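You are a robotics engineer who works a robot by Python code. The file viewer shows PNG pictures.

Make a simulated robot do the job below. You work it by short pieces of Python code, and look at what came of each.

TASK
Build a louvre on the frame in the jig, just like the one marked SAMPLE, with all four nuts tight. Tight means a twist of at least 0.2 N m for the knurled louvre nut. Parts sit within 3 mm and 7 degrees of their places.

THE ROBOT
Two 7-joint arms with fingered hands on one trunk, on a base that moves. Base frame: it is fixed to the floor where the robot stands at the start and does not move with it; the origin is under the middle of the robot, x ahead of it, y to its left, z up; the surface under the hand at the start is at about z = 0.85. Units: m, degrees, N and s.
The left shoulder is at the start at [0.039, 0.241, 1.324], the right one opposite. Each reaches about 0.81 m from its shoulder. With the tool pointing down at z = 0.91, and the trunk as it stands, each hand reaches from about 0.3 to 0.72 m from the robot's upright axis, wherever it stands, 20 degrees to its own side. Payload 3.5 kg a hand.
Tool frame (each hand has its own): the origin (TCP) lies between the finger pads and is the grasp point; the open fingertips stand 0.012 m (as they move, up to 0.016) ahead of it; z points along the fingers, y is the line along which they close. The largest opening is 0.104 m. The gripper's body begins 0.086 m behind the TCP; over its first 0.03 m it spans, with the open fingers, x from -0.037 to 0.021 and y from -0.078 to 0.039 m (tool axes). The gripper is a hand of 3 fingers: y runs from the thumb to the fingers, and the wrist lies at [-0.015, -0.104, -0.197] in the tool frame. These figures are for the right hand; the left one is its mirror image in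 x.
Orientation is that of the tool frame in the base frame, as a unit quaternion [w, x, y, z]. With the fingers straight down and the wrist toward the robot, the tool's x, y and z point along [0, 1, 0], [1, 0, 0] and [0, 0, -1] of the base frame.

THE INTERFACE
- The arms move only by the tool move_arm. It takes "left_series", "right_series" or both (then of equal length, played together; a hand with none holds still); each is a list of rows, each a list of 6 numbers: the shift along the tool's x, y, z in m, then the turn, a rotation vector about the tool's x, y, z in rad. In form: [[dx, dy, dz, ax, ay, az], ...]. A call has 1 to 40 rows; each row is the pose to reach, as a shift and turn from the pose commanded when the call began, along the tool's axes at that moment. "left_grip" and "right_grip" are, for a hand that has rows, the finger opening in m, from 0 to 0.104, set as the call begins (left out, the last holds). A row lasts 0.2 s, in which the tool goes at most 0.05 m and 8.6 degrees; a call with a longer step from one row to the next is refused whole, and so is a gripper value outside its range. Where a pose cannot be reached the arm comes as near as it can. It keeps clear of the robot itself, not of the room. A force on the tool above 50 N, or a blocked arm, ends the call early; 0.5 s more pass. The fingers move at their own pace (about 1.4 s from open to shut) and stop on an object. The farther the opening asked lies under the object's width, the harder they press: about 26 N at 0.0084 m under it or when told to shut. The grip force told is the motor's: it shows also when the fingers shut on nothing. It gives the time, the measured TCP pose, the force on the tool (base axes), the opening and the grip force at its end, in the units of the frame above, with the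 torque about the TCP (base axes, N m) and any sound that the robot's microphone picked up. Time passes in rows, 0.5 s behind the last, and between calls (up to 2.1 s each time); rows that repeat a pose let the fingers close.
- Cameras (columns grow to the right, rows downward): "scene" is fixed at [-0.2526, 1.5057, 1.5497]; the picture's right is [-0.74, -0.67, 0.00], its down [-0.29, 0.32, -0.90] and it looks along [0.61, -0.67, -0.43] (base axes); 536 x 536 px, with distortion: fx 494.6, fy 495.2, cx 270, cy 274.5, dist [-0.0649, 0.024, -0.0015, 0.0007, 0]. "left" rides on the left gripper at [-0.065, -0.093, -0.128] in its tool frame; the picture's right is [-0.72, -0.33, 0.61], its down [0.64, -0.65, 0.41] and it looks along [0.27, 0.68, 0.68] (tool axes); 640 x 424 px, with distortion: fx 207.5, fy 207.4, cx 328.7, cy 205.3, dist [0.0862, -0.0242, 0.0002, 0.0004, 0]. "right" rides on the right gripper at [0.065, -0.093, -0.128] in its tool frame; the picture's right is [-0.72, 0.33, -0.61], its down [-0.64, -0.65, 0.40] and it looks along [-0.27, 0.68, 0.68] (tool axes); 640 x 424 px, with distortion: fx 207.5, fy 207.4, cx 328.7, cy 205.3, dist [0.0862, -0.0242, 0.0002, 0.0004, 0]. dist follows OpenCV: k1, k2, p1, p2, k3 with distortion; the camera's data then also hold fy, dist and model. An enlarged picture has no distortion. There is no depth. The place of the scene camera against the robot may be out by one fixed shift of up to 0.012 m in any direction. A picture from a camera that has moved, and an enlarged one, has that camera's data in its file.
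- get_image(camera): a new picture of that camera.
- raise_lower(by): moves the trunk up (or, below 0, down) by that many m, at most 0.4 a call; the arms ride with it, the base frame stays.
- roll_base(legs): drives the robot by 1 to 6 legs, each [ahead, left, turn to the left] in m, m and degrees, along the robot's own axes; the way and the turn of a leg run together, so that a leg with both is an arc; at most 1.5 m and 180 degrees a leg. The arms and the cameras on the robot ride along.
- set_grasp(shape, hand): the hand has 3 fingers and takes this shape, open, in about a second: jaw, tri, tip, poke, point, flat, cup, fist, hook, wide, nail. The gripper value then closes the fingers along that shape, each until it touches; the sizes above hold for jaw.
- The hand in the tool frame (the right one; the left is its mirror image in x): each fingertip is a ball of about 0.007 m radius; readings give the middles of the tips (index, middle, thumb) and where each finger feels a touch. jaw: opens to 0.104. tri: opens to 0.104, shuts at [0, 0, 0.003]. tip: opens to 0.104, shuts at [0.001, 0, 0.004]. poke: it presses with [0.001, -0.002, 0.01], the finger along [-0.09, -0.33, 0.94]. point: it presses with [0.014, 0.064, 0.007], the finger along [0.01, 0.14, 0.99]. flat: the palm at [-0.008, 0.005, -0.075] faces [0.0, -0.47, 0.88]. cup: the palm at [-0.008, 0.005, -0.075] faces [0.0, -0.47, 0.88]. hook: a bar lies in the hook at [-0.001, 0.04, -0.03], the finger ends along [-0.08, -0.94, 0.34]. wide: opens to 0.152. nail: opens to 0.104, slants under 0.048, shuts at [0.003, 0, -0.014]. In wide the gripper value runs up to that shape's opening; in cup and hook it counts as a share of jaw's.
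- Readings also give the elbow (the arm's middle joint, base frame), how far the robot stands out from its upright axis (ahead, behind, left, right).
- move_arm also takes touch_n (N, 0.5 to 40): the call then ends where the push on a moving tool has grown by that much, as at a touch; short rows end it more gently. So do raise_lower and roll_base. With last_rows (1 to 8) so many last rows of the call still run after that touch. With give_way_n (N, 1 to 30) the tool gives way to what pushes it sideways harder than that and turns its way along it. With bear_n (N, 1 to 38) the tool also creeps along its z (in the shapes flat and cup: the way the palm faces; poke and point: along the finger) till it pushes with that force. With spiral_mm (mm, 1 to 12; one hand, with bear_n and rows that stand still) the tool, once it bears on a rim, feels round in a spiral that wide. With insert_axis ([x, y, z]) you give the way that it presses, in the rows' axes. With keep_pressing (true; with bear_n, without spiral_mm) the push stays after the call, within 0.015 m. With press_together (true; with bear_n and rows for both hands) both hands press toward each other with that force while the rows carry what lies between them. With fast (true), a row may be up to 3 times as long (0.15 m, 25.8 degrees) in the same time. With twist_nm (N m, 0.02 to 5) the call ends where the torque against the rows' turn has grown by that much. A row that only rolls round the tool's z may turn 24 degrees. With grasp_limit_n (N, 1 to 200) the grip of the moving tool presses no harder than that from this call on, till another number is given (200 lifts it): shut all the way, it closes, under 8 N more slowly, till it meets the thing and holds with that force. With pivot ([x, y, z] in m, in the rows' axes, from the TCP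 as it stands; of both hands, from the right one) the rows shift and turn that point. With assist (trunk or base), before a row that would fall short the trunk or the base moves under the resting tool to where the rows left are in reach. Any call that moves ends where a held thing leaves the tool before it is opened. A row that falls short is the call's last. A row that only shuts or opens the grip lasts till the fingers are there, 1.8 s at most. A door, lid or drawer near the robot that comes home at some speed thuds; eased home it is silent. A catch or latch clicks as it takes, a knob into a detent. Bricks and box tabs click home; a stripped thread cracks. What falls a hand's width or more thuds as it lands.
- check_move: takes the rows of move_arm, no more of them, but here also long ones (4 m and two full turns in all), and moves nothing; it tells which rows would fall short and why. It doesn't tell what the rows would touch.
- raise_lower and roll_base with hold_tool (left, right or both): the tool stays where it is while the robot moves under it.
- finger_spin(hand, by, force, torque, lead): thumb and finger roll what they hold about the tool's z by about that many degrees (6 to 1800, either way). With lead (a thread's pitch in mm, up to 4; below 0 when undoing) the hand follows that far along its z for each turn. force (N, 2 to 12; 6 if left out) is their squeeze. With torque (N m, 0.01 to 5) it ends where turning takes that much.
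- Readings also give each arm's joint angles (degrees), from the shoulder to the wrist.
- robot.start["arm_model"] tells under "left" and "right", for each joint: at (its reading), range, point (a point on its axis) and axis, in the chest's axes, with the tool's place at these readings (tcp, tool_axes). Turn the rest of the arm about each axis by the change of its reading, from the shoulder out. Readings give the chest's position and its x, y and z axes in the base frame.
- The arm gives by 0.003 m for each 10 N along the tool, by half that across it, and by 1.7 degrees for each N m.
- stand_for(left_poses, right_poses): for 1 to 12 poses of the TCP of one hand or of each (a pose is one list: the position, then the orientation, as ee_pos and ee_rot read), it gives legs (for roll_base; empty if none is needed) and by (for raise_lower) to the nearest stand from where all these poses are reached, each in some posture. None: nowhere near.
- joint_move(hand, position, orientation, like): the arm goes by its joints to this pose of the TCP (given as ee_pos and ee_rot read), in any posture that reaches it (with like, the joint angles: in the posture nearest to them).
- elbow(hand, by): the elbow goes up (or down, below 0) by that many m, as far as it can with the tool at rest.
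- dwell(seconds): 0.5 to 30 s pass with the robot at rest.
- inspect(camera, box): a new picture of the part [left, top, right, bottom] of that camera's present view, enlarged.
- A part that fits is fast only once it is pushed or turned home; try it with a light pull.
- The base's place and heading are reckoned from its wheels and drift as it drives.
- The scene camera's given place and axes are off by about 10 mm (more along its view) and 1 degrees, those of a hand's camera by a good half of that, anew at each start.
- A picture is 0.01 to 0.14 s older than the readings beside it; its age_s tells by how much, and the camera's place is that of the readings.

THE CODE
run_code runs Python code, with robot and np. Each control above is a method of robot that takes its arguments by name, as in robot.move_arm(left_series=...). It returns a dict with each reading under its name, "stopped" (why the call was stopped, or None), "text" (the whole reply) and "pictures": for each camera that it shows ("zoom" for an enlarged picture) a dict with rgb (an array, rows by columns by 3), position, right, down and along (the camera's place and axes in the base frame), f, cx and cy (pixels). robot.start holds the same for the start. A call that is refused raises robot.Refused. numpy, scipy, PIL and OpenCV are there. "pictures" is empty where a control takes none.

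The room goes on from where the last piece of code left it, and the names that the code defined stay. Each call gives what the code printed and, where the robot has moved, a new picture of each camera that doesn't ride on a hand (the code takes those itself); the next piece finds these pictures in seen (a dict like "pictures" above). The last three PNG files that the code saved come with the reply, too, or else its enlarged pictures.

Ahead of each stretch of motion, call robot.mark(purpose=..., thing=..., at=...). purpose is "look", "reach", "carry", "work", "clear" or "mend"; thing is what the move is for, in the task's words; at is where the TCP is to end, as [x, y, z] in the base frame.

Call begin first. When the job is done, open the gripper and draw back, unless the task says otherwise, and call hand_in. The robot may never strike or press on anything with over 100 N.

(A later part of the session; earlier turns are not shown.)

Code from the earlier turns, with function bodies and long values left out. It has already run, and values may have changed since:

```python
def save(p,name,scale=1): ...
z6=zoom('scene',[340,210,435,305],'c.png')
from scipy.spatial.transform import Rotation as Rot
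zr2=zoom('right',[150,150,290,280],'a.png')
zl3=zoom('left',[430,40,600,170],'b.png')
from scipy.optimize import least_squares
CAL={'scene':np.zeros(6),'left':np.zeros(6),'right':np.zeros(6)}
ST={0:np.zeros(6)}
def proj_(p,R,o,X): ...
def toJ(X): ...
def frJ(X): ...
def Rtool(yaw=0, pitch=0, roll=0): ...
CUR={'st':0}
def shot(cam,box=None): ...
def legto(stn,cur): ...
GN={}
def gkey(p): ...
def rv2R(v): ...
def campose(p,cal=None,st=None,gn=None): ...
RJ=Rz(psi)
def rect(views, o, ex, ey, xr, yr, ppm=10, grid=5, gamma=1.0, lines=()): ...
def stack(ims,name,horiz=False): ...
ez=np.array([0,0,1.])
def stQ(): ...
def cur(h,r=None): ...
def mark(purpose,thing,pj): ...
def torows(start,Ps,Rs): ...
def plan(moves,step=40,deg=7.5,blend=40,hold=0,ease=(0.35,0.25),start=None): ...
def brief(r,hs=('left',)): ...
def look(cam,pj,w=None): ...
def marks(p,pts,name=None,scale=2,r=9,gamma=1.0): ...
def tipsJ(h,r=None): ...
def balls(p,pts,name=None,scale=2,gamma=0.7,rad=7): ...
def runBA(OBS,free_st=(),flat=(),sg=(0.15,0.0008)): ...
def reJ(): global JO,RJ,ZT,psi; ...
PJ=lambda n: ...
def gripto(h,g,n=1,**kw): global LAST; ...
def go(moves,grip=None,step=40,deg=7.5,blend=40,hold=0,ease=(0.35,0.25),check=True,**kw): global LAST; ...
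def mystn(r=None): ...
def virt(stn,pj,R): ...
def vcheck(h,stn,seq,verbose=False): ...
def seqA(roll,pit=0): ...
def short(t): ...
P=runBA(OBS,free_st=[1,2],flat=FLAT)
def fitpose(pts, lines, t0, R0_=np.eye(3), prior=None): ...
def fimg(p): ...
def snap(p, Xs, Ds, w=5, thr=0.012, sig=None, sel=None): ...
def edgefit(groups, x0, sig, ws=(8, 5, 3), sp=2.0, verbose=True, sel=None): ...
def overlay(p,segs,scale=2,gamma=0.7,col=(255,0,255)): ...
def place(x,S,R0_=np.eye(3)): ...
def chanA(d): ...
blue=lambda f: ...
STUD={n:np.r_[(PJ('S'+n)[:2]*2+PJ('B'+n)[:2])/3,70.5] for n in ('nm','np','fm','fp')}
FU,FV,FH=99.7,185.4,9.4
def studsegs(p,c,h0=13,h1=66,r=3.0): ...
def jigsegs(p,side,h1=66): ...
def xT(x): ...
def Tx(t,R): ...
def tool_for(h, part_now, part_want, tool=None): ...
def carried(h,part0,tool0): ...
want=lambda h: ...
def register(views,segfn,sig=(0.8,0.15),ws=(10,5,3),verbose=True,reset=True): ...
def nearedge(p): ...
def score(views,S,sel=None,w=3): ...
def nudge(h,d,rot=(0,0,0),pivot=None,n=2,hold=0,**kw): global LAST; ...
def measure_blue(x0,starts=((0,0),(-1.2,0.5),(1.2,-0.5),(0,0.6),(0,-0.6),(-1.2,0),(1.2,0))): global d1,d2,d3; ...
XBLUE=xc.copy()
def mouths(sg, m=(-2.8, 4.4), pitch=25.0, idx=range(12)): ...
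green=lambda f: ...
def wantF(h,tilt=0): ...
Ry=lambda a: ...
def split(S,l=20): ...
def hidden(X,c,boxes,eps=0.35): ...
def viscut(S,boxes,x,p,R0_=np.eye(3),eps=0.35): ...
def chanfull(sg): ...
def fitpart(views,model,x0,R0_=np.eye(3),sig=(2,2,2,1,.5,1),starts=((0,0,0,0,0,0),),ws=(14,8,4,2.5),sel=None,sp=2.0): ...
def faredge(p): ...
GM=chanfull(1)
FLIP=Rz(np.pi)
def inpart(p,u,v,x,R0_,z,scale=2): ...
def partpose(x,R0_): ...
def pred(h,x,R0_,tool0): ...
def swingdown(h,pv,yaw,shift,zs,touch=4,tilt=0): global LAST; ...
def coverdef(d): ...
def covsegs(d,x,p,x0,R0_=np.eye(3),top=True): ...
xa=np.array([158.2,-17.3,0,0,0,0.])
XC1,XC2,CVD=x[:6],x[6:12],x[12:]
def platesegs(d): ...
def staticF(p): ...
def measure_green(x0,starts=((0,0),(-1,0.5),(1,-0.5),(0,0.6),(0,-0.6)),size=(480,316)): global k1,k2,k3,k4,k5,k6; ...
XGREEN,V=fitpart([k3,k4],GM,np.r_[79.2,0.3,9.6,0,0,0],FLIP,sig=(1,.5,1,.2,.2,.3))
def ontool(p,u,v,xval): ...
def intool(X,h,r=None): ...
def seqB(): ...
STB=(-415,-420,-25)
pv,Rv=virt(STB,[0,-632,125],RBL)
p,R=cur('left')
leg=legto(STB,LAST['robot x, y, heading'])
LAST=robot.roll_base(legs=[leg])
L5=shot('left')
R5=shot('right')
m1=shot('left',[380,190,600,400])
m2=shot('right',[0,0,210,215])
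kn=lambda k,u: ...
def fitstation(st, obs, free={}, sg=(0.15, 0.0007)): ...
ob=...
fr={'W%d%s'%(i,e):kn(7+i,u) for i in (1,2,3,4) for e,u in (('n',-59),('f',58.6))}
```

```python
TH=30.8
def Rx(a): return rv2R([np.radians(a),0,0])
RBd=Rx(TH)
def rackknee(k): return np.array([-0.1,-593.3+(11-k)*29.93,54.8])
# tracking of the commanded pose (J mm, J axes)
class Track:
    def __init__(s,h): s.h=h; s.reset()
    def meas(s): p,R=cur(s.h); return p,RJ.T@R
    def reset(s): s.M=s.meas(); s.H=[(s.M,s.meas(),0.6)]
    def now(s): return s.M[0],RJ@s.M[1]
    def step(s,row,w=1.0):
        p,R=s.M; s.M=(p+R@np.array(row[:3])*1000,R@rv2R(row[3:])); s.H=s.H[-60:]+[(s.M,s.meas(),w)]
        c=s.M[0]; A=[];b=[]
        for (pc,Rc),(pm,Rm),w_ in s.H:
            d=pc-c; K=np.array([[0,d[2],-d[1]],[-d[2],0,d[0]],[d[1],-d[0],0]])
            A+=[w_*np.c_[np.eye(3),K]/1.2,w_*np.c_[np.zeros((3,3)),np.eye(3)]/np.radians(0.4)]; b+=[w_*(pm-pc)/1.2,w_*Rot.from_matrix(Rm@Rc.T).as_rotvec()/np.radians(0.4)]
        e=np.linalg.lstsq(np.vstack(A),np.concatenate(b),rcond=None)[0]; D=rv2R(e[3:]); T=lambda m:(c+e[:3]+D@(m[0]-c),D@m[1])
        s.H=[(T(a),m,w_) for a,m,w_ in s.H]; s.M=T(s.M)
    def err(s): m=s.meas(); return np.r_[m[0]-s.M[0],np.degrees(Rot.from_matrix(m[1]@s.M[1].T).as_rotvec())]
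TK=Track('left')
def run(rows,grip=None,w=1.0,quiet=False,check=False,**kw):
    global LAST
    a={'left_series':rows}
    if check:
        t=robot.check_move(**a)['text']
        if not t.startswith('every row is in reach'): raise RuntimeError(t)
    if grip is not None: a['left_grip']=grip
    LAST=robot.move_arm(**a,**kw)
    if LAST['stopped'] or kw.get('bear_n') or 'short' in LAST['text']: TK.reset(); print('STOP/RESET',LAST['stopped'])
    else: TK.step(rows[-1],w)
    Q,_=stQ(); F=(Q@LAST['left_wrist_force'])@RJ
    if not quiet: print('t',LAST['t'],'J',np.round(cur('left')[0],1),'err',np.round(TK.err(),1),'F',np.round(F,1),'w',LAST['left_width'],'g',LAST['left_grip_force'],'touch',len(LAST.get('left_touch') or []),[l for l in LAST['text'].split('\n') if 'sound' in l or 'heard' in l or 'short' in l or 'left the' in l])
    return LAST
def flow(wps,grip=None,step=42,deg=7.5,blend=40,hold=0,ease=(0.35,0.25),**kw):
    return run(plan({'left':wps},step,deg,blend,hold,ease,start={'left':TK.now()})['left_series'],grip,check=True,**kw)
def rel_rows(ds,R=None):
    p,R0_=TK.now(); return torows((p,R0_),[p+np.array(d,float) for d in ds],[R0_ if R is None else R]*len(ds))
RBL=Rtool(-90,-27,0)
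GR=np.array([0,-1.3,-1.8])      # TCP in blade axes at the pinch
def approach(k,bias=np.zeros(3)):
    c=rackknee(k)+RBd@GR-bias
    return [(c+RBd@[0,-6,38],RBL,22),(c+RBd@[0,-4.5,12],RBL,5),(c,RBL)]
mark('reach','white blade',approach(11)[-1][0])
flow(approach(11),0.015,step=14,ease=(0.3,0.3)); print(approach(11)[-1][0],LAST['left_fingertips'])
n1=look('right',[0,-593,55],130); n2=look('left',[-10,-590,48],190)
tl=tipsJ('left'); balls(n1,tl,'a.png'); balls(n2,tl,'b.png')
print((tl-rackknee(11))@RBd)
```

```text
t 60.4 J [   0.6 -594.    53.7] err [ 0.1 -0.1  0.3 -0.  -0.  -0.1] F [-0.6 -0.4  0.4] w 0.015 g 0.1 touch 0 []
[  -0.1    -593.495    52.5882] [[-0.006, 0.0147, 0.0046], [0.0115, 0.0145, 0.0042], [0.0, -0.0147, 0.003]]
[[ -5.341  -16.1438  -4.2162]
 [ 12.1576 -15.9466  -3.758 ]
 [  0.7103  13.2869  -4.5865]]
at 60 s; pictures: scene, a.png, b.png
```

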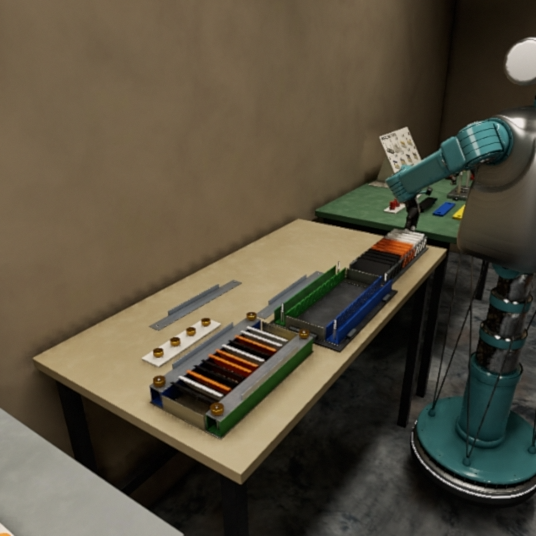

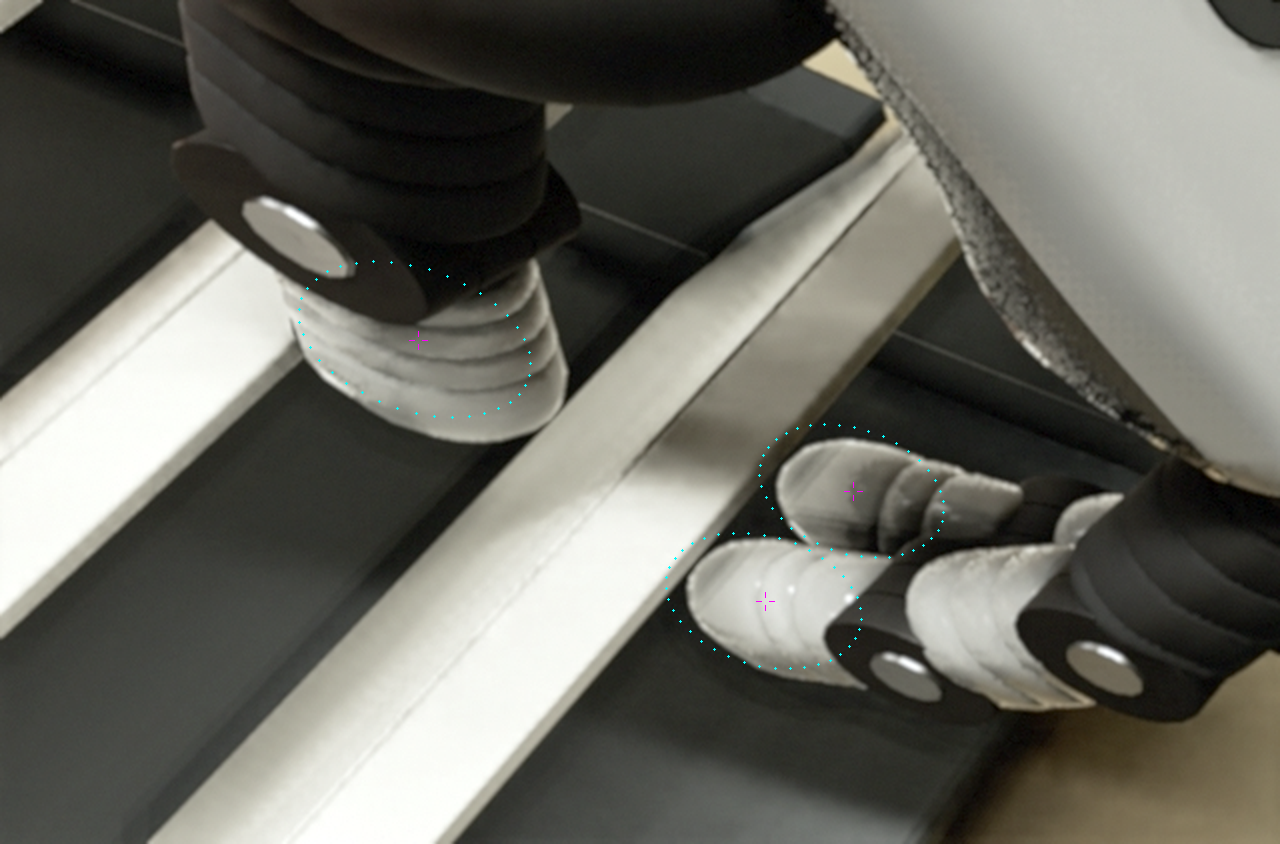

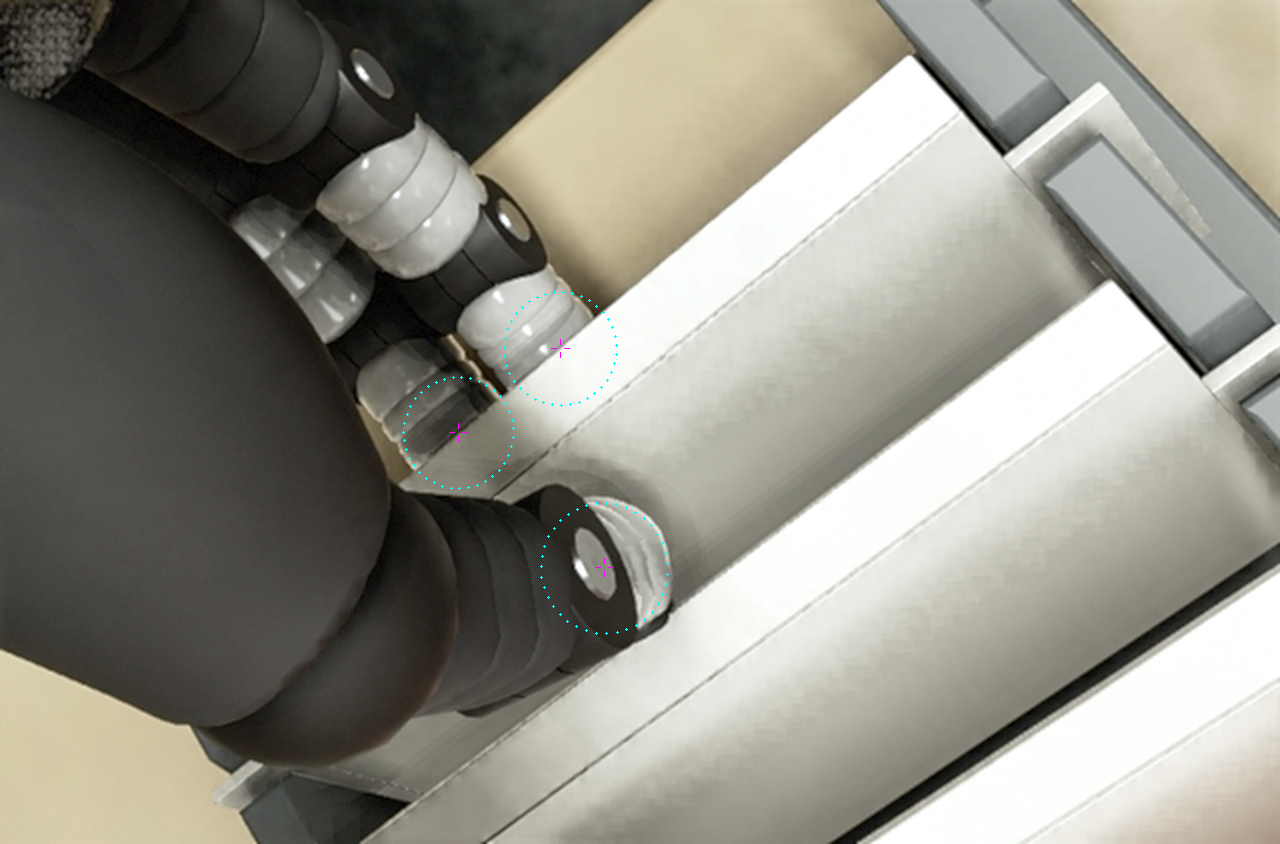

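```python
run(rel_rows([RBd@[0,0,-1.0]]*3),0.0,grasp_limit_n=10); print(LAST['left_fingertips'],LAST.get('left_touch'))
n1=look('right',[0,-593,55],130); n2=look('left',[-10,-590,48],190)
tl=tipsJ('left'); stack([balls(n1,tl).resize((800,528)),balls(n2,tl).resize((800,528))],'a.png',True)
print((tl-rackknee(11))@RBd)
```

```text
t 61.4 J [   0.1 -593.3   52. ] err [-0.2  0.  -0.3  0.1  0.  -0. ] F [-0.2 -0.3 -0.8] w 0.0 g 9.8 touch 3 []
[[-0.0058, 0.0061, 0.0055], [0.0104, 0.0055, 0.0033], [-0.0007, -0.0084, 0.0023]] [[-0.0063, 0.0049, -0.0065], [0.0111, -0.0006, 0.0046], [0.0001, -0.0036, 0.0036]]
[[-5.6229 -7.8864 -7.5142]
 [10.5735 -7.1795 -5.3194]
 [-0.4955  6.7809 -5.2607]]
at 61 s; pictures: scene, a.png
```

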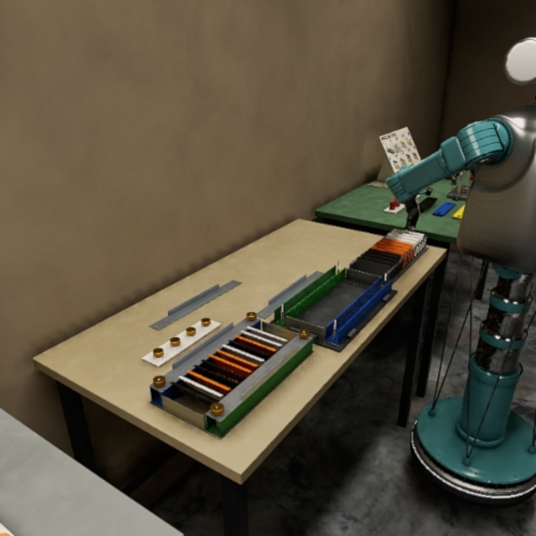

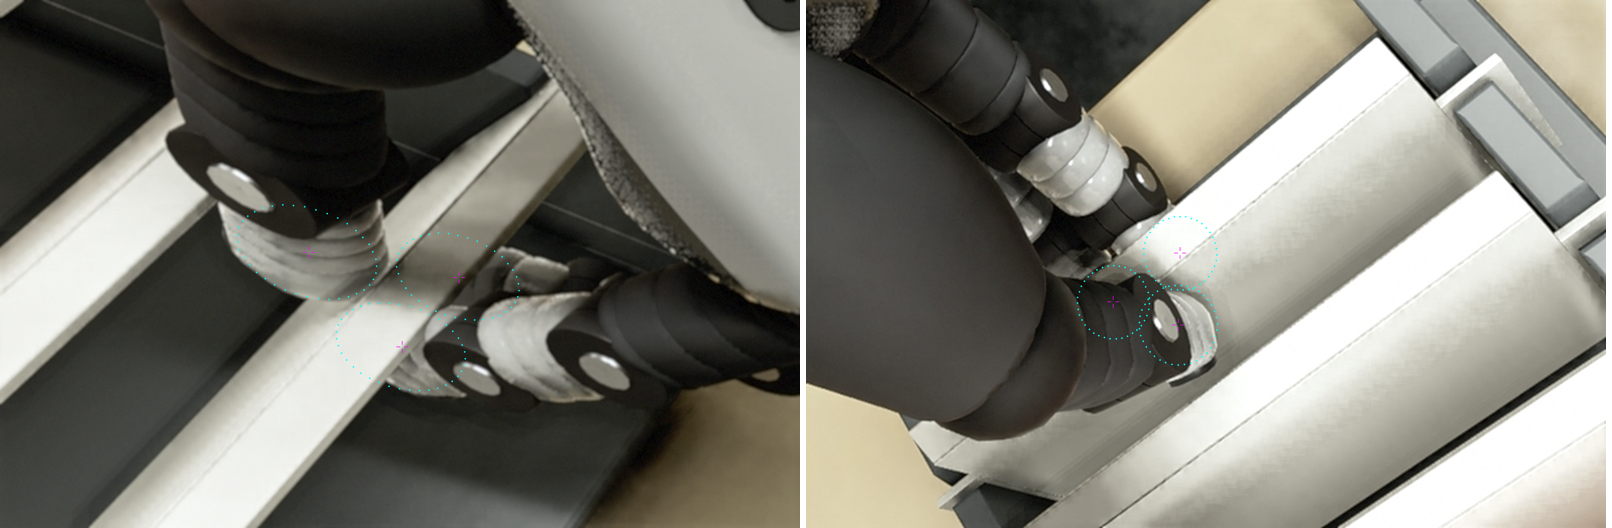

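```python
RS=Rx(30.2)
SL0=np.array([0.0,-0.2,37.7])
def seat(i): return SL0+[0,(i-5.5)*25.03,0]+RS@[0,1,24.4]
def bladedef():
    B,Tb,z1,z2,z3,t,l=59,71.7,-12,-46,-51,2,9.2; c=0.7071
    out=[(B,0),(B,z1),(Tb,z1),(Tb,z2),(B,z2),(B,z3)]; S=[]
    for s in (1,-1):
        for y in (0,-t):
            S+=[[[s*out[i][0],y,out[i][1]],[s*out[i+1][0],y,out[i+1][1]]] for i in range(5)]+[[[s*B,y,z3],[s*15,y,z3]]]
        S+=[[[s*B,0,0],[s*B,-l*c,l*c]],[[s*B,-l*c,l*c],[s*22,-l*c,l*c]],[[s*B,0,0],[s*22,0,0]]]
    return split(S,16),[([-B,-t,z3],[B,0,0]),([-Tb,-t,z2],[Tb,0,z1])]
BM=bladedef()
BT0=(rackknee(11),RBd); tool0=cur('left')
def blade_tool(knee,Rb,inhand):   # tool pose for a blade pose; inhand=(t,R) of the blade in tool axes
    Rt=Rb@inhand[1].T; return knee-Rt@inhand[0],RJ@Rt
def inhand_of(knee,Rb,tool): Rt=RJ.T@tool[1]; return Rt.T@(knee-tool[0]),Rt.T@Rb
IH=inhand_of(*BT0,tool0); print(IH)
hv=blade_tool(seat(11)+RS@[0,0,62],RS,IH); p,R=TK.now()
mark('carry','white blade',blade_tool(seat(11),RS,IH)[0])
flow([(p+RBd@[0,0,78],R,22),(hv[0]+[0,-25,22],hv[1],25),hv],ease=(0.15,0.2))
print(LAST['left_fingertips'],LAST.get('left_touch'),LAST['left_joint angles'])
def bladenow(IH): p,R=cur('left'); Rt=RJ.T@R; return p+Rt@IH[0],Rt@IH[1]
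xp=Tx(*bladenow(IH)); print(xp)
n2=look('left',xp[:3]+[-10,20,-35],260); n3=look('scene',xp[:3]+[0,10,-30],75)
overlay(n2,place(xp,BM[0])).save('a.png'); overlay(n3,place(xp,BM[0])).save('b.png')
```

```text
(array([-0.1767, -1.2896, -2.503 ]), array([[ 1.    , -0.0022,  0.0024],
       [-0.0024, -0.9978,  0.0656],
       [ 0.0023, -0.0656, -0.9978]]))
t 66.3 J [ -3.1  96.3 111. ] err [-0.4  1.1 -0.   0.3 -0.   0. ] F [-0.4  0.4  0. ] w 0.0016 g 10.1 touch 3 []
[[-0.0065, 0.0053, 0.0027], [0.0118, 0.0053, 0.0031], [0.0, -0.0068, 0.0027]] [[-0.0058, 0.0014, 0.0017], [0.01, -0.0001, 0.003], [0.0006, -0.0018, 0.002]] [38.9, 108.1, -83.9, 92.1, 123.4, -45.0, -98.5]
[ -3.2601  96.353  113.7998  30.5732   0.0275   0.2301]
at 66 s; pictures: scene, a.png, b.png
```

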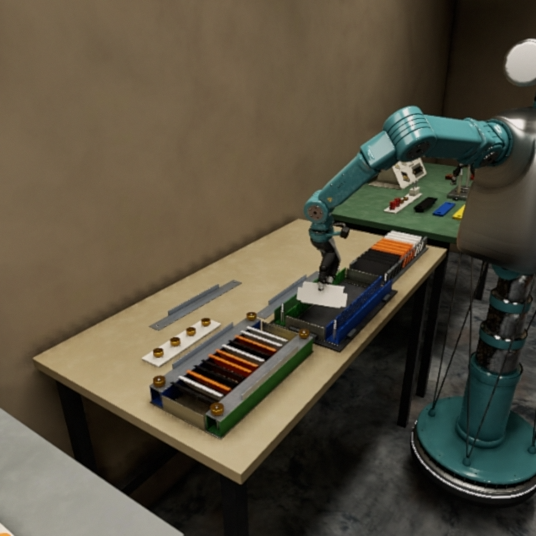

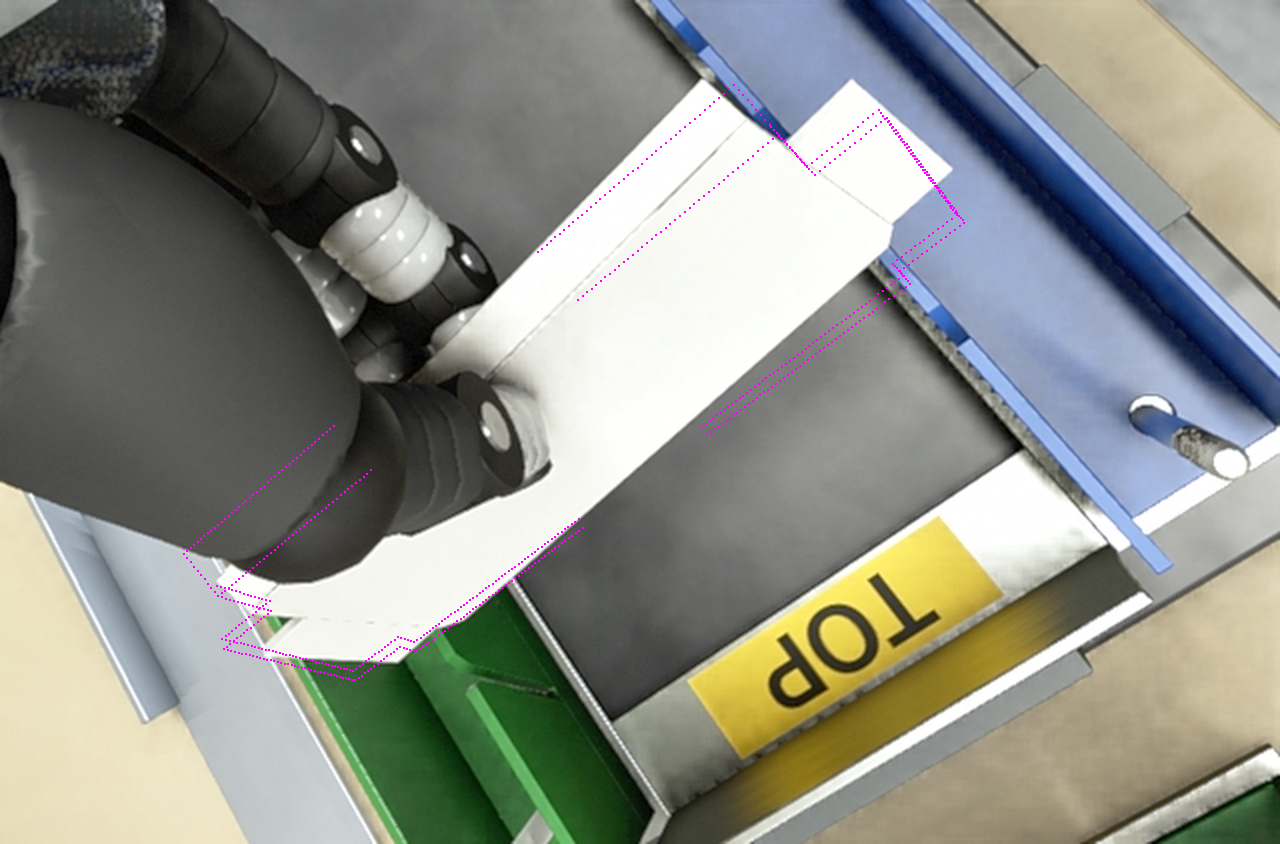

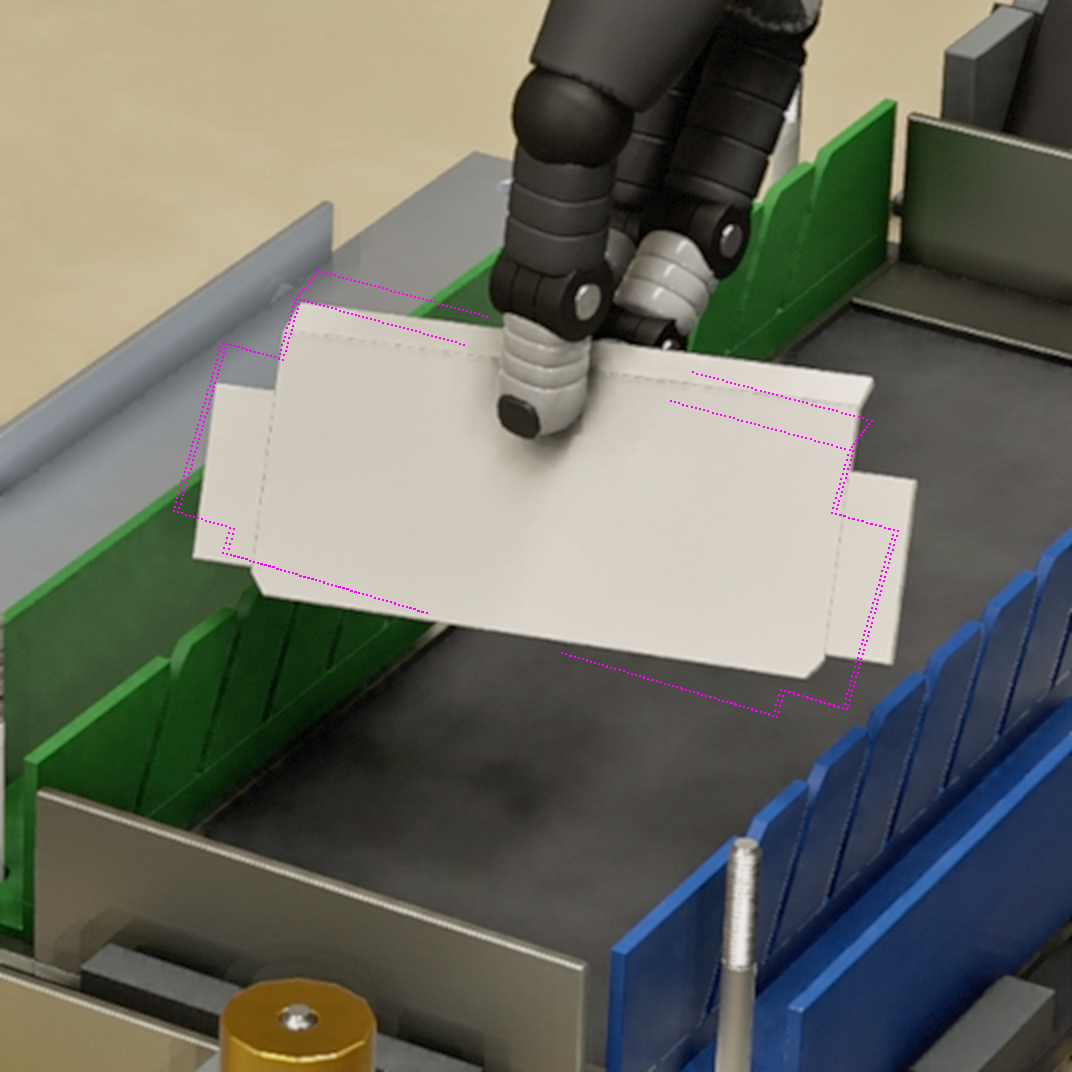

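```python
def bladedef():
    B,Tb,z1,z2,z3,t,l=59,71.7,-12,-46,-51,2,9.2; c=0.7071
    out=[(B,0),(B,z1),(Tb,z1),(Tb,z2),(B,z2),(B-3,z3)]; S=[]
    for s in (1,-1):
        S+=[[[s*out[i][0],0,out[i][1]],[s*out[i+1][0],0,out[i+1][1]]] for i in range(5)]+[[[s*(B-3),0,z3],[0,0,z3]]]
        S+=[[[s*B,0,0],[s*B,-l*c,l*c]],[[s*B,-l*c,l*c],[s*22,-l*c,l*c]]]
    return split(S,16)
BS=bladedef()
def bladesil(x,p):
    # back-face outline, with each edge moved to the underside where that one forms the silhouette
    c=(toJ(campose(p)[1])*1000-x[:3])@rv2R(np.radians(x[3:6])); S=BS.copy()
    for e in S:
        if e[:,1].min()<-0.1: continue
        m=e.mean(0); d=e[1]-e[0]; n=np.array([d[2],0,-d[0]])
        if n@(m-[0,0,-29])<0: n=-n
        if abs(d[0])>abs(d[2]) and abs(m[0])>59: n=np.array([0,0,1. if m[2]>-20 else -1.])
        if (n@(c-m)>0)==(c[1]>0): e[:,1]=-2
    return S
BMOD=chanfull(-1)
n4=look('left',[-70,110,45],170); n5=look('left',[70,130,45],170); n6=look('scene',[-70,120,40],50); n7=look('scene',[70,140,40],50); n8=look('scene',[-70,-120,40],50); n9=look('scene',[70,-130,40],50)
def jigall(p):
    S=[]
    for k in STUD: S+=studsegs(p,STUD[k],16,66)
    S+=[[[s*FU,e*FV,FH],[s*62,e*FV,FH]] for s in (1,-1) for e in (1,-1)]
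    return np.concatenate([np.array(S,float),covsegs(CVD,XC1,p,xa)])
register([n2,n4,n5],jigall,sig=(2,0.2),ws=(25,12,6,3))
XBLUE,V1=fitpart([n4,n6,n8],BMOD,XBLUE,sig=(1,1,.5,.1,.2,.3),ws=(8,4,2.5)); XGREEN,V2=fitpart([n5,n7,n9],GM,XGREEN,FLIP,sig=(1,1,.5,.1,.2,.3),ws=(8,4,2.5))
def fitblade(views,x0,starts=((0,0,0),),ws=(24,12,6,3),sig=(3,3,3,4,6,3)):
    best=None; t0,R0_=xT(x0); piv=np.array([0,-1,-5.])
    for s in starts:
        Rs=R0_@rv2R(np.radians(s)); xs=Tx(t0+R0_@piv-Rs@piv,Rs); V={id(p):bladesil(xs,p) for p in views}
        x=edgefit([(views,lambda x,p: place(x,V[id(p)]))],xs,sig,ws=ws,verbose=False,sp=2.5)
        sc=[score([p],place(x,V[id(p)])) for p in views]
        if best is None or sum(sc)>sum(best[0]): best=(sc,x)
    return best[1],best[0]
xbl,sc=fitblade([n2,n3],xp,[(0,a,0) for a in (-9,-6,6,9)]); print(sc,xbl,'in blade axes',np.degrees(Rot.from_matrix(xT(xp)[1].T@xT(xbl)[1]).as_rotvec()))
stack([overlay(n2,np.concatenate([place(xbl,bladesil(xbl,n2)),jigall(n2),V1[id(n4)],V2[id(n5)]]))],'a.png'); overlay(n3,place(xbl,bladesil(xbl,n3))).resize((700,700)).save('b.png')
```

```text
n 530 median 0.38 inl 0.72 x [-1.04  3.16 -2.76 -0.29 -0.35 -0.1 ] sd [0.47 0.32 0.61 0.08 0.12 0.04]
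score [246, 510, 548] x [-79.94  -0.58   9.83  -0.19  -0.48   0.08]
score [155, 463, 284] x [79.04 -0.22 10.17 -0.1   0.22 -0.17]
[285, 323] [ -1.9039  95.2023 113.8213  25.5752   6.5648   3.0814] in blade axes [-4.9453  7.0109  1.0161]
at 66 s; pictures: a.png, b.png
```

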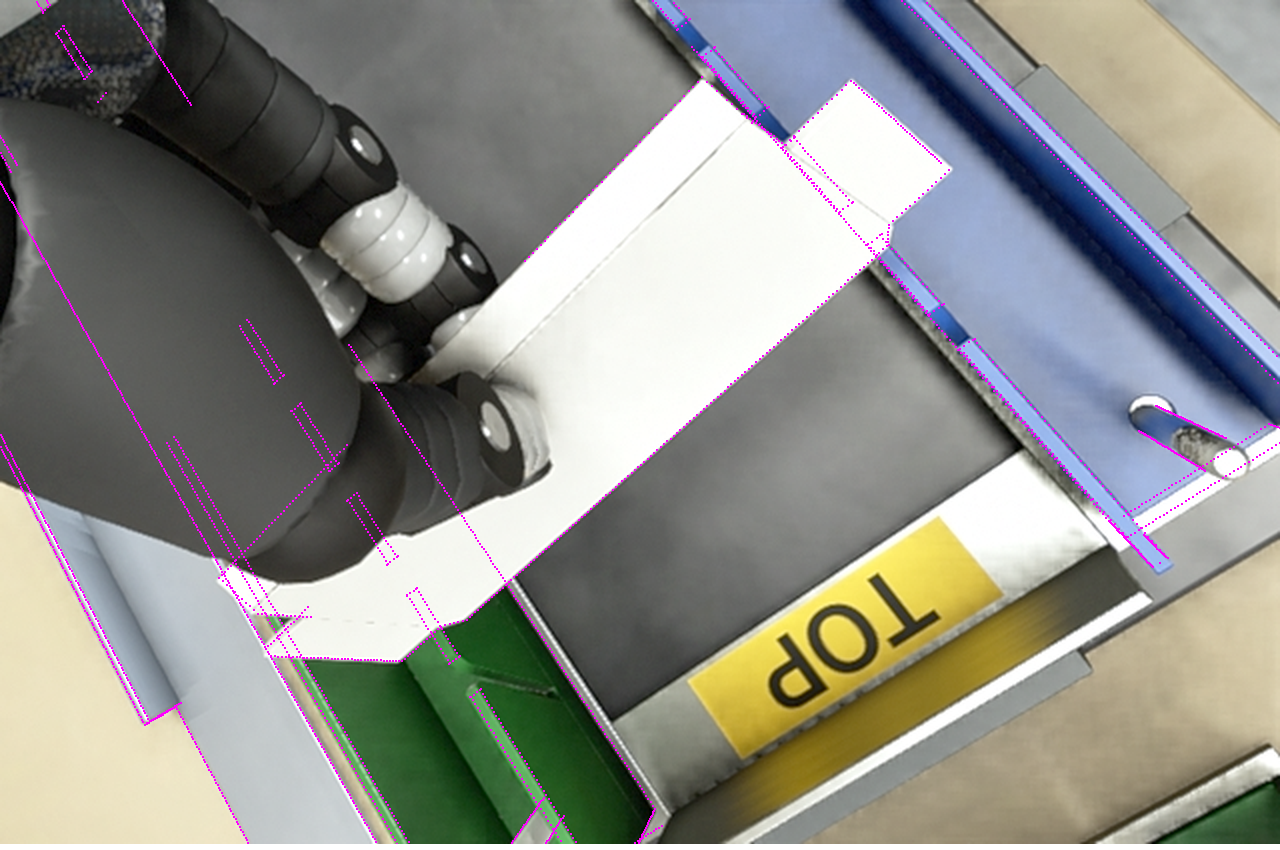

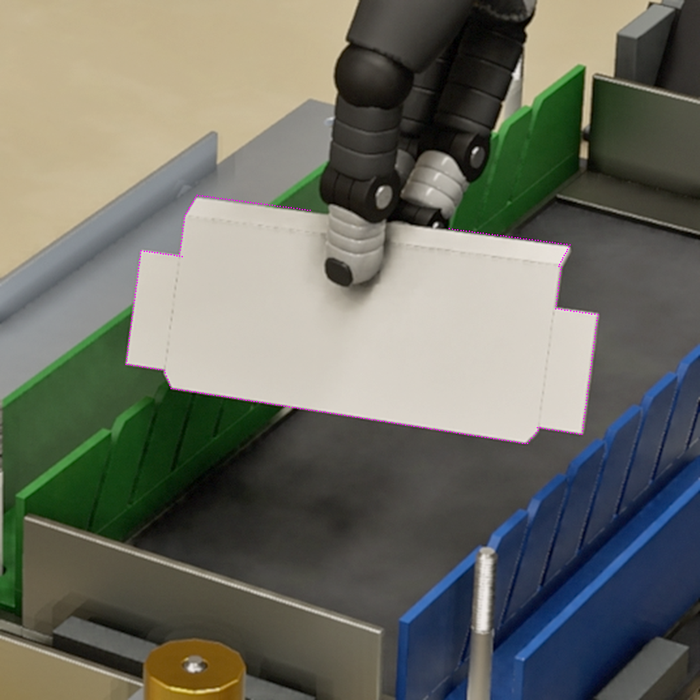

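```python
SL0=np.array([-0.45,-0.4,37.9])
def rel_to(xb,i):
    t,R=xT(xb); d=(t-seat(i))@RS; e=(place(xb,[[-60,-1,-47],[60,-1,-47]])-seat(i))@RS
    return 'knee %s rot %s tab ends n %s u %.1f'%(np.round(d,1),np.round(np.degrees(Rot.from_matrix(RS.T@R).as_rotvec()),1),np.round(e[:,1]+1,1),e[:,0].mean())
def chansegs(p):
    return np.concatenate([place(XBLUE,viscut(*BMOD,XBLUE,p)),place(XGREEN,viscut(*GM,XGREEN,p,FLIP),FLIP)])
def measure_blade(i,x0,starts=((0,0,0),),show='a.png',extra=False):
    global n2,n3,n4
    n2=look('left',x0[:3]+[-10,20,-35],260); n3=look('scene',x0[:3]+[0,10,-30],75); n4=look('left',x0[:3]*[0,1,0]+[-75,40,45],200)
    cs=chansegs(n2); cs=cs[(cs[:,0,0]<0)|(cs[:,0,1]>x0[1]+25)]; cs=cs[abs(cs[:,0,1]-x0[1]-30)<130]
    k=gkey(n2); GN[k]=GNP.copy(); xr=register([n2,n4],lambda p:cs,sig=(1.2,0.15),ws=(12,6,3),verbose=False,reset=False)
    xb,sc=fitblade([n2,n3],x0,starts); print('reg',np.round(xr,1),'score',sc,rel_to(xb,i))
    if show: stack([overlay(n2,np.concatenate([place(xb,bladesil(xb,n2)),cs])).resize((800,528)),overlay(n3,place(xb,bladesil(xb,n3))).resize((528,528))],show,True)
    return xb
GNP=GN[gkey(n2)].copy()
def moved(xb,tool0):   # blade pose after the tool went from tool0 to its present commanded pose
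    p,R=TK.now(); D=RJ.T@R@tool0[1].T@RJ; t,Rb=xT(xb); return Tx(p+D@(t-tool0[0]),D@Rb)
def aim(xb,i,s): return tool_for('left',xT(xb),(seat(i)+RS@[0,0,s],RS),tool=TK.now())
print(rel_to(xbl,11))
tg=aim(xbl,11,46); M0=TK.M; rows=plan({'left':[(tg[0]+RS@[0,0,7],tg[1],4),tg]},step=10,deg=4,start={'left':TK.now()})['left_series']
run(rows,check=True)
xbl=measure_blade(11,Tx(seat(11)+RS@[0,0,46],RS))
```

```text
knee [-1.5  0.8 62.4] rot [-4.6  7.1  1.3] tab ends n [-4. -2.] u -7.2
t 67.6 J [ -0.5 103.5  96.8] err [ 0.3  0.4  0.2 -0.1  0.1  0.1] F [ 0.4  0.4 -0.5] w 0.0016 g 10.0 touch 3 []
reg [ 2.9 -1.2  3.1  0.2  0.8  0. ] score [276, 205] knee [-0.2  0.6 45.8] rot [-1.2  0.3 -0.5] tab ends n [ 0.2 -0.9] u -0.5
at 68 s; pictures: scene, a.png
```

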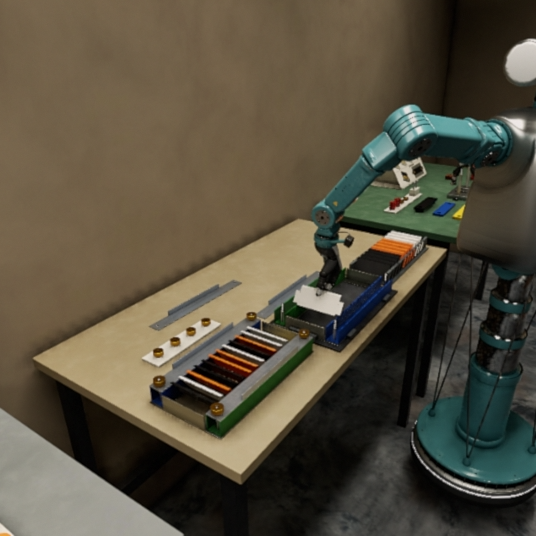

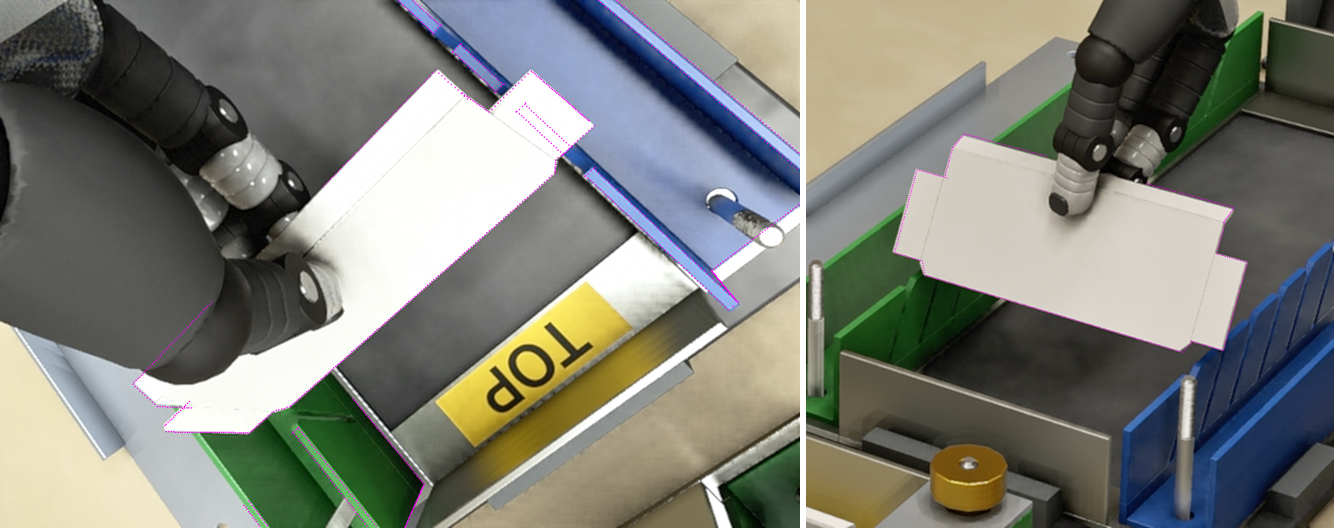

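```python
GNP=np.zeros(6)
def insert(xb,i,s_end=2.5,touch=5,first=None):
    s0=((xb[:3]-seat(i))@RS)[2]; ss=np.linspace(s0,s_end,int(np.ceil((s0-s_end)/4.9))+1)[1:]
    T=[aim(xb,i,s) for s in ss]
    return run(torows(TK.now(),[t[0] for t in T],[t[1] for t in T]),touch_n=touch)
insert(xbl,11)
n2=look('left',seat(11)+[-10,20,-20],260); n3=look('scene',seat(11)+[0,10,-10],75)
xs=Tx(seat(11),RS)
stack([overlay(n2,place(xs,bladesil(xs,n2))).resize((800,528)),overlay(n3,place(xs,bladesil(xs,n3))).resize((528,528))],'a.png',True)
```

```text
t 69.9 J [  0.7 124.3  57.4] err [ 0.8 -0.1 -0.9 -0.3  0.2 -0.1] F [0.2 0.4 0.8] w 0.0016 g 10.1 touch 3 []
at 70 s; pictures: scene, a.png
```

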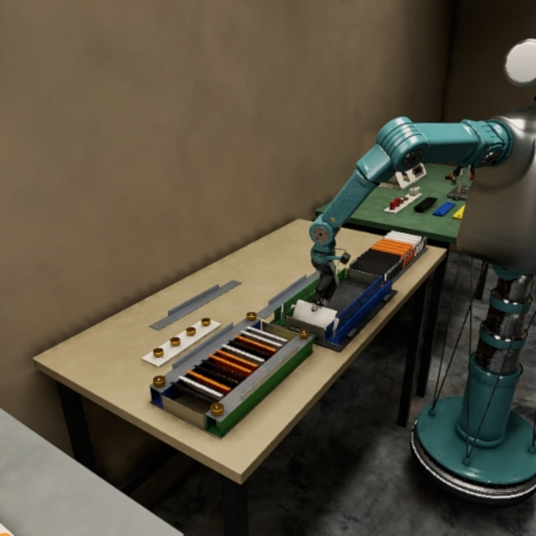

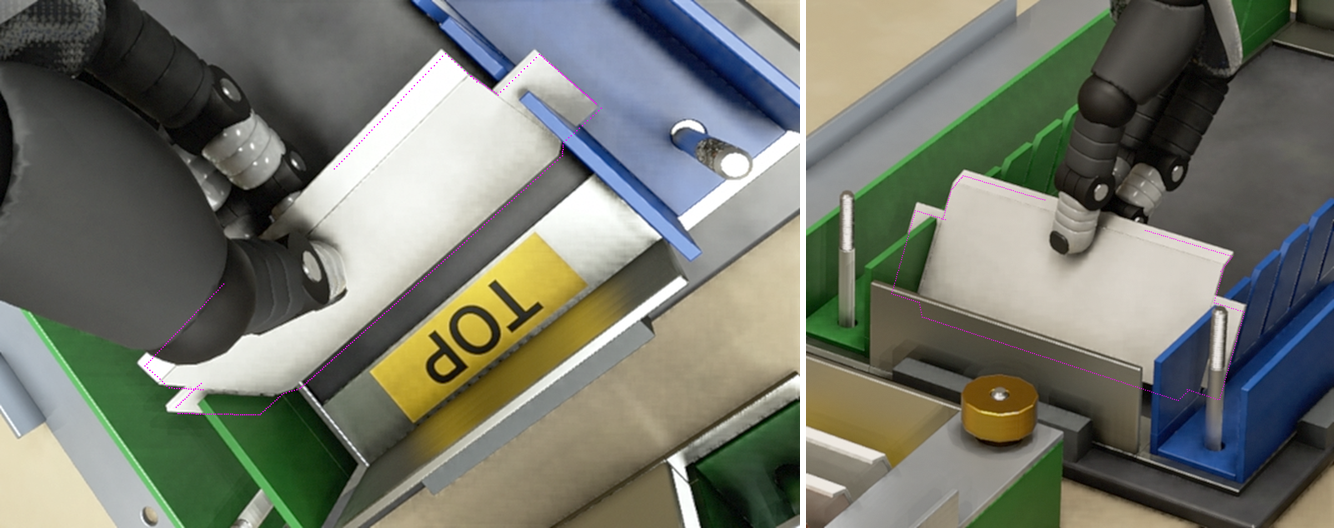

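```python
RBL=Rtool(-90,-32,0); GR=np.array([0,-1.5,-3.2])
def release(thing,g=0.011):
    p,R=TK.now(); mark('clear',thing,p+RS@[0,-6,16])
    run(rel_rows([RS@[0,-1.0,0.3],RS@[0,-2,1.5],RS@[0,-4,7],RS@[0,-6,16]]),g,w=0.7)
def reach(k,thing):
    p,R=TK.now(); A=approach(k); mark('reach',thing,A[-1][0])
    top=p+RS@[0,-6,32]; top[2]=max(top[2],96); a0=A[0][0]+[0,-4,12]
    flow([(top,R,25),(a0,RBL,25),A[1],A[2]],0.015,ease=(0.3,0.1),w=1)
    print(' tips in blade axes',np.round((tipsJ('left')-rackknee(k))@RBd,1).tolist())
release('white blade')
reach(10,'white blade')
q1=look('scene',seat(11)+[0,0,-10],60); n1=look('right',rackknee(10),130); n2=look('left',rackknee(10)+[-10,3,-6],190); tl=tipsJ('left')
stack([overlay(q1,place(xs,bladesil(xs,q1))).resize((528,528)),balls(n1,tl).resize((800,528))],'a.png',True)
```

```text
t 71.2 J [ -0.1 111.7  68.6] err [-0.   0.5 -0.4 -0.2  0.2 -0.1] F [ 0.   0.  -0.4] w 0.0116 g 0.0 touch 0 []
t 76.1 J [   0.5 -563.8   52.5] err [ 0.5 -0.6  0.9  0.  -0.3 -0.3] F [ 0.8 -1.3  0.3] w 0.0165 g 0.1 touch 3 []
 tips in blade axes [[-5.4, -14.8, -6.4], [11.5, -16.7, -5.5], [0.1, 13.4, -3.7]]
at 76 s; pictures: scene, a.png
```

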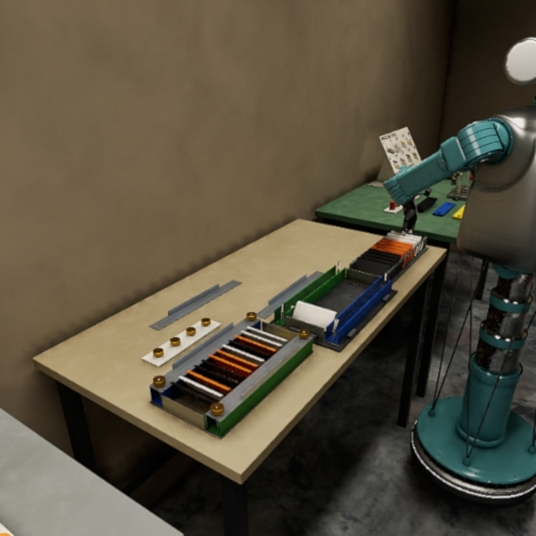

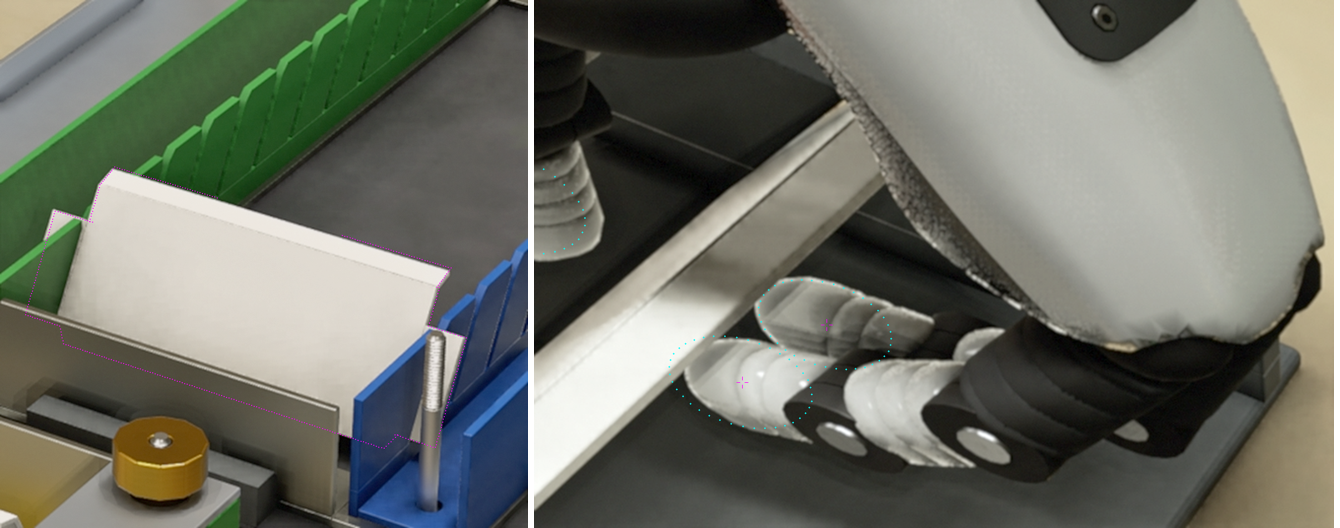

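```python
print(LAST.get('left_touch'))
def pinch(k):
    run(rel_rows([RBd@[0,0.3,-0.5]]*2),0.0,w=0.5)
    print(' touch',LAST.get('left_touch'),'tips',np.round((tipsJ('left')-rackknee(k))@RBd,1).tolist())
    assert LAST['left_grip_force']>6
IHD=np.zeros(6)   # learnt in-hand change (blade axes)
def carry(k,i,thing,s=50):
    global IH
    t,R=rackknee(k),RBd; R2=R@rv2R(np.radians(IHD[3:])); IH=inhand_of(t+R@IHD[:3],R2,TK.now()); carry.IH0=inhand_of(t,R,TK.now())
    hv=blade_tool(seat(i)+RS@[0,0,s],RS,IH); p,Rt=TK.now()
    mark('carry',thing,blade_tool(seat(i),RS,IH)[0])
    flow([(p+RBd@[0,0,80],Rt,22),(hv[0]+RS@[0,0,30],hv[1],22),hv],ease=(0.15,0.15))
    assert LAST['left_grip_force']>6
    return Tx(seat(i)+RS@[0,0,s],RS)
def learn(xb):
    t,R=inhand_of(*xT(xb),TK.now()); t0,R0_=carry.IH0; d=np.r_[R0_.T@(t-t0),np.degrees(Rot.from_matrix(R0_.T@R).as_rotvec())]; print(' in-hand change',np.round(d,1)); return d
pinch(10); x0=carry(10,10,'white blade',56)
xbl=measure_blade(10,x0,[(0,0,0),(0,4,0),(-3,7,0),(3,0,0),(0,-4,0)]); d_=learn(xbl)
```

```text
[None, None, [-0.0035, -0.0204, 0.0083]]
t 77.6 J [   0.4 -563.3   52.3] err [ 0.4 -0.7  0.9  0.  -0.3 -0.3] F [-0.8 -1.  -0.4] w 0.0 g 10.5 touch 3 []
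 touch [[-0.0049, 0.0022, 0.0021], [0.0107, 0.0008, 0.0041], [0.0003, -0.0005, 0.0034]] tips [[-5.2, -6.7, -6.2], [11.7, -7.2, -6.2], [0.4, 6.1, -4.6]]
t 82.3 J [  0.9  72.5 106. ] err [ 1.  -0.7  1.2  0.3  0.   0.1] F [ 0.4  0.  -0.8] w 0.0 g 10.0 touch 3 []
reg [ 3.   0.1  0.6  0.3  0.7 -0. ] score [270, 246] knee [ 3.2  0.2 56.7] rot [-1.2 10.9  2.3] tab ends n [-3.1  1.3] u -5.6
 in-hand change [ 3.   0.2  0.4 -1.2 10.9  2.3]
at 82 s; pictures: scene, a.png
```

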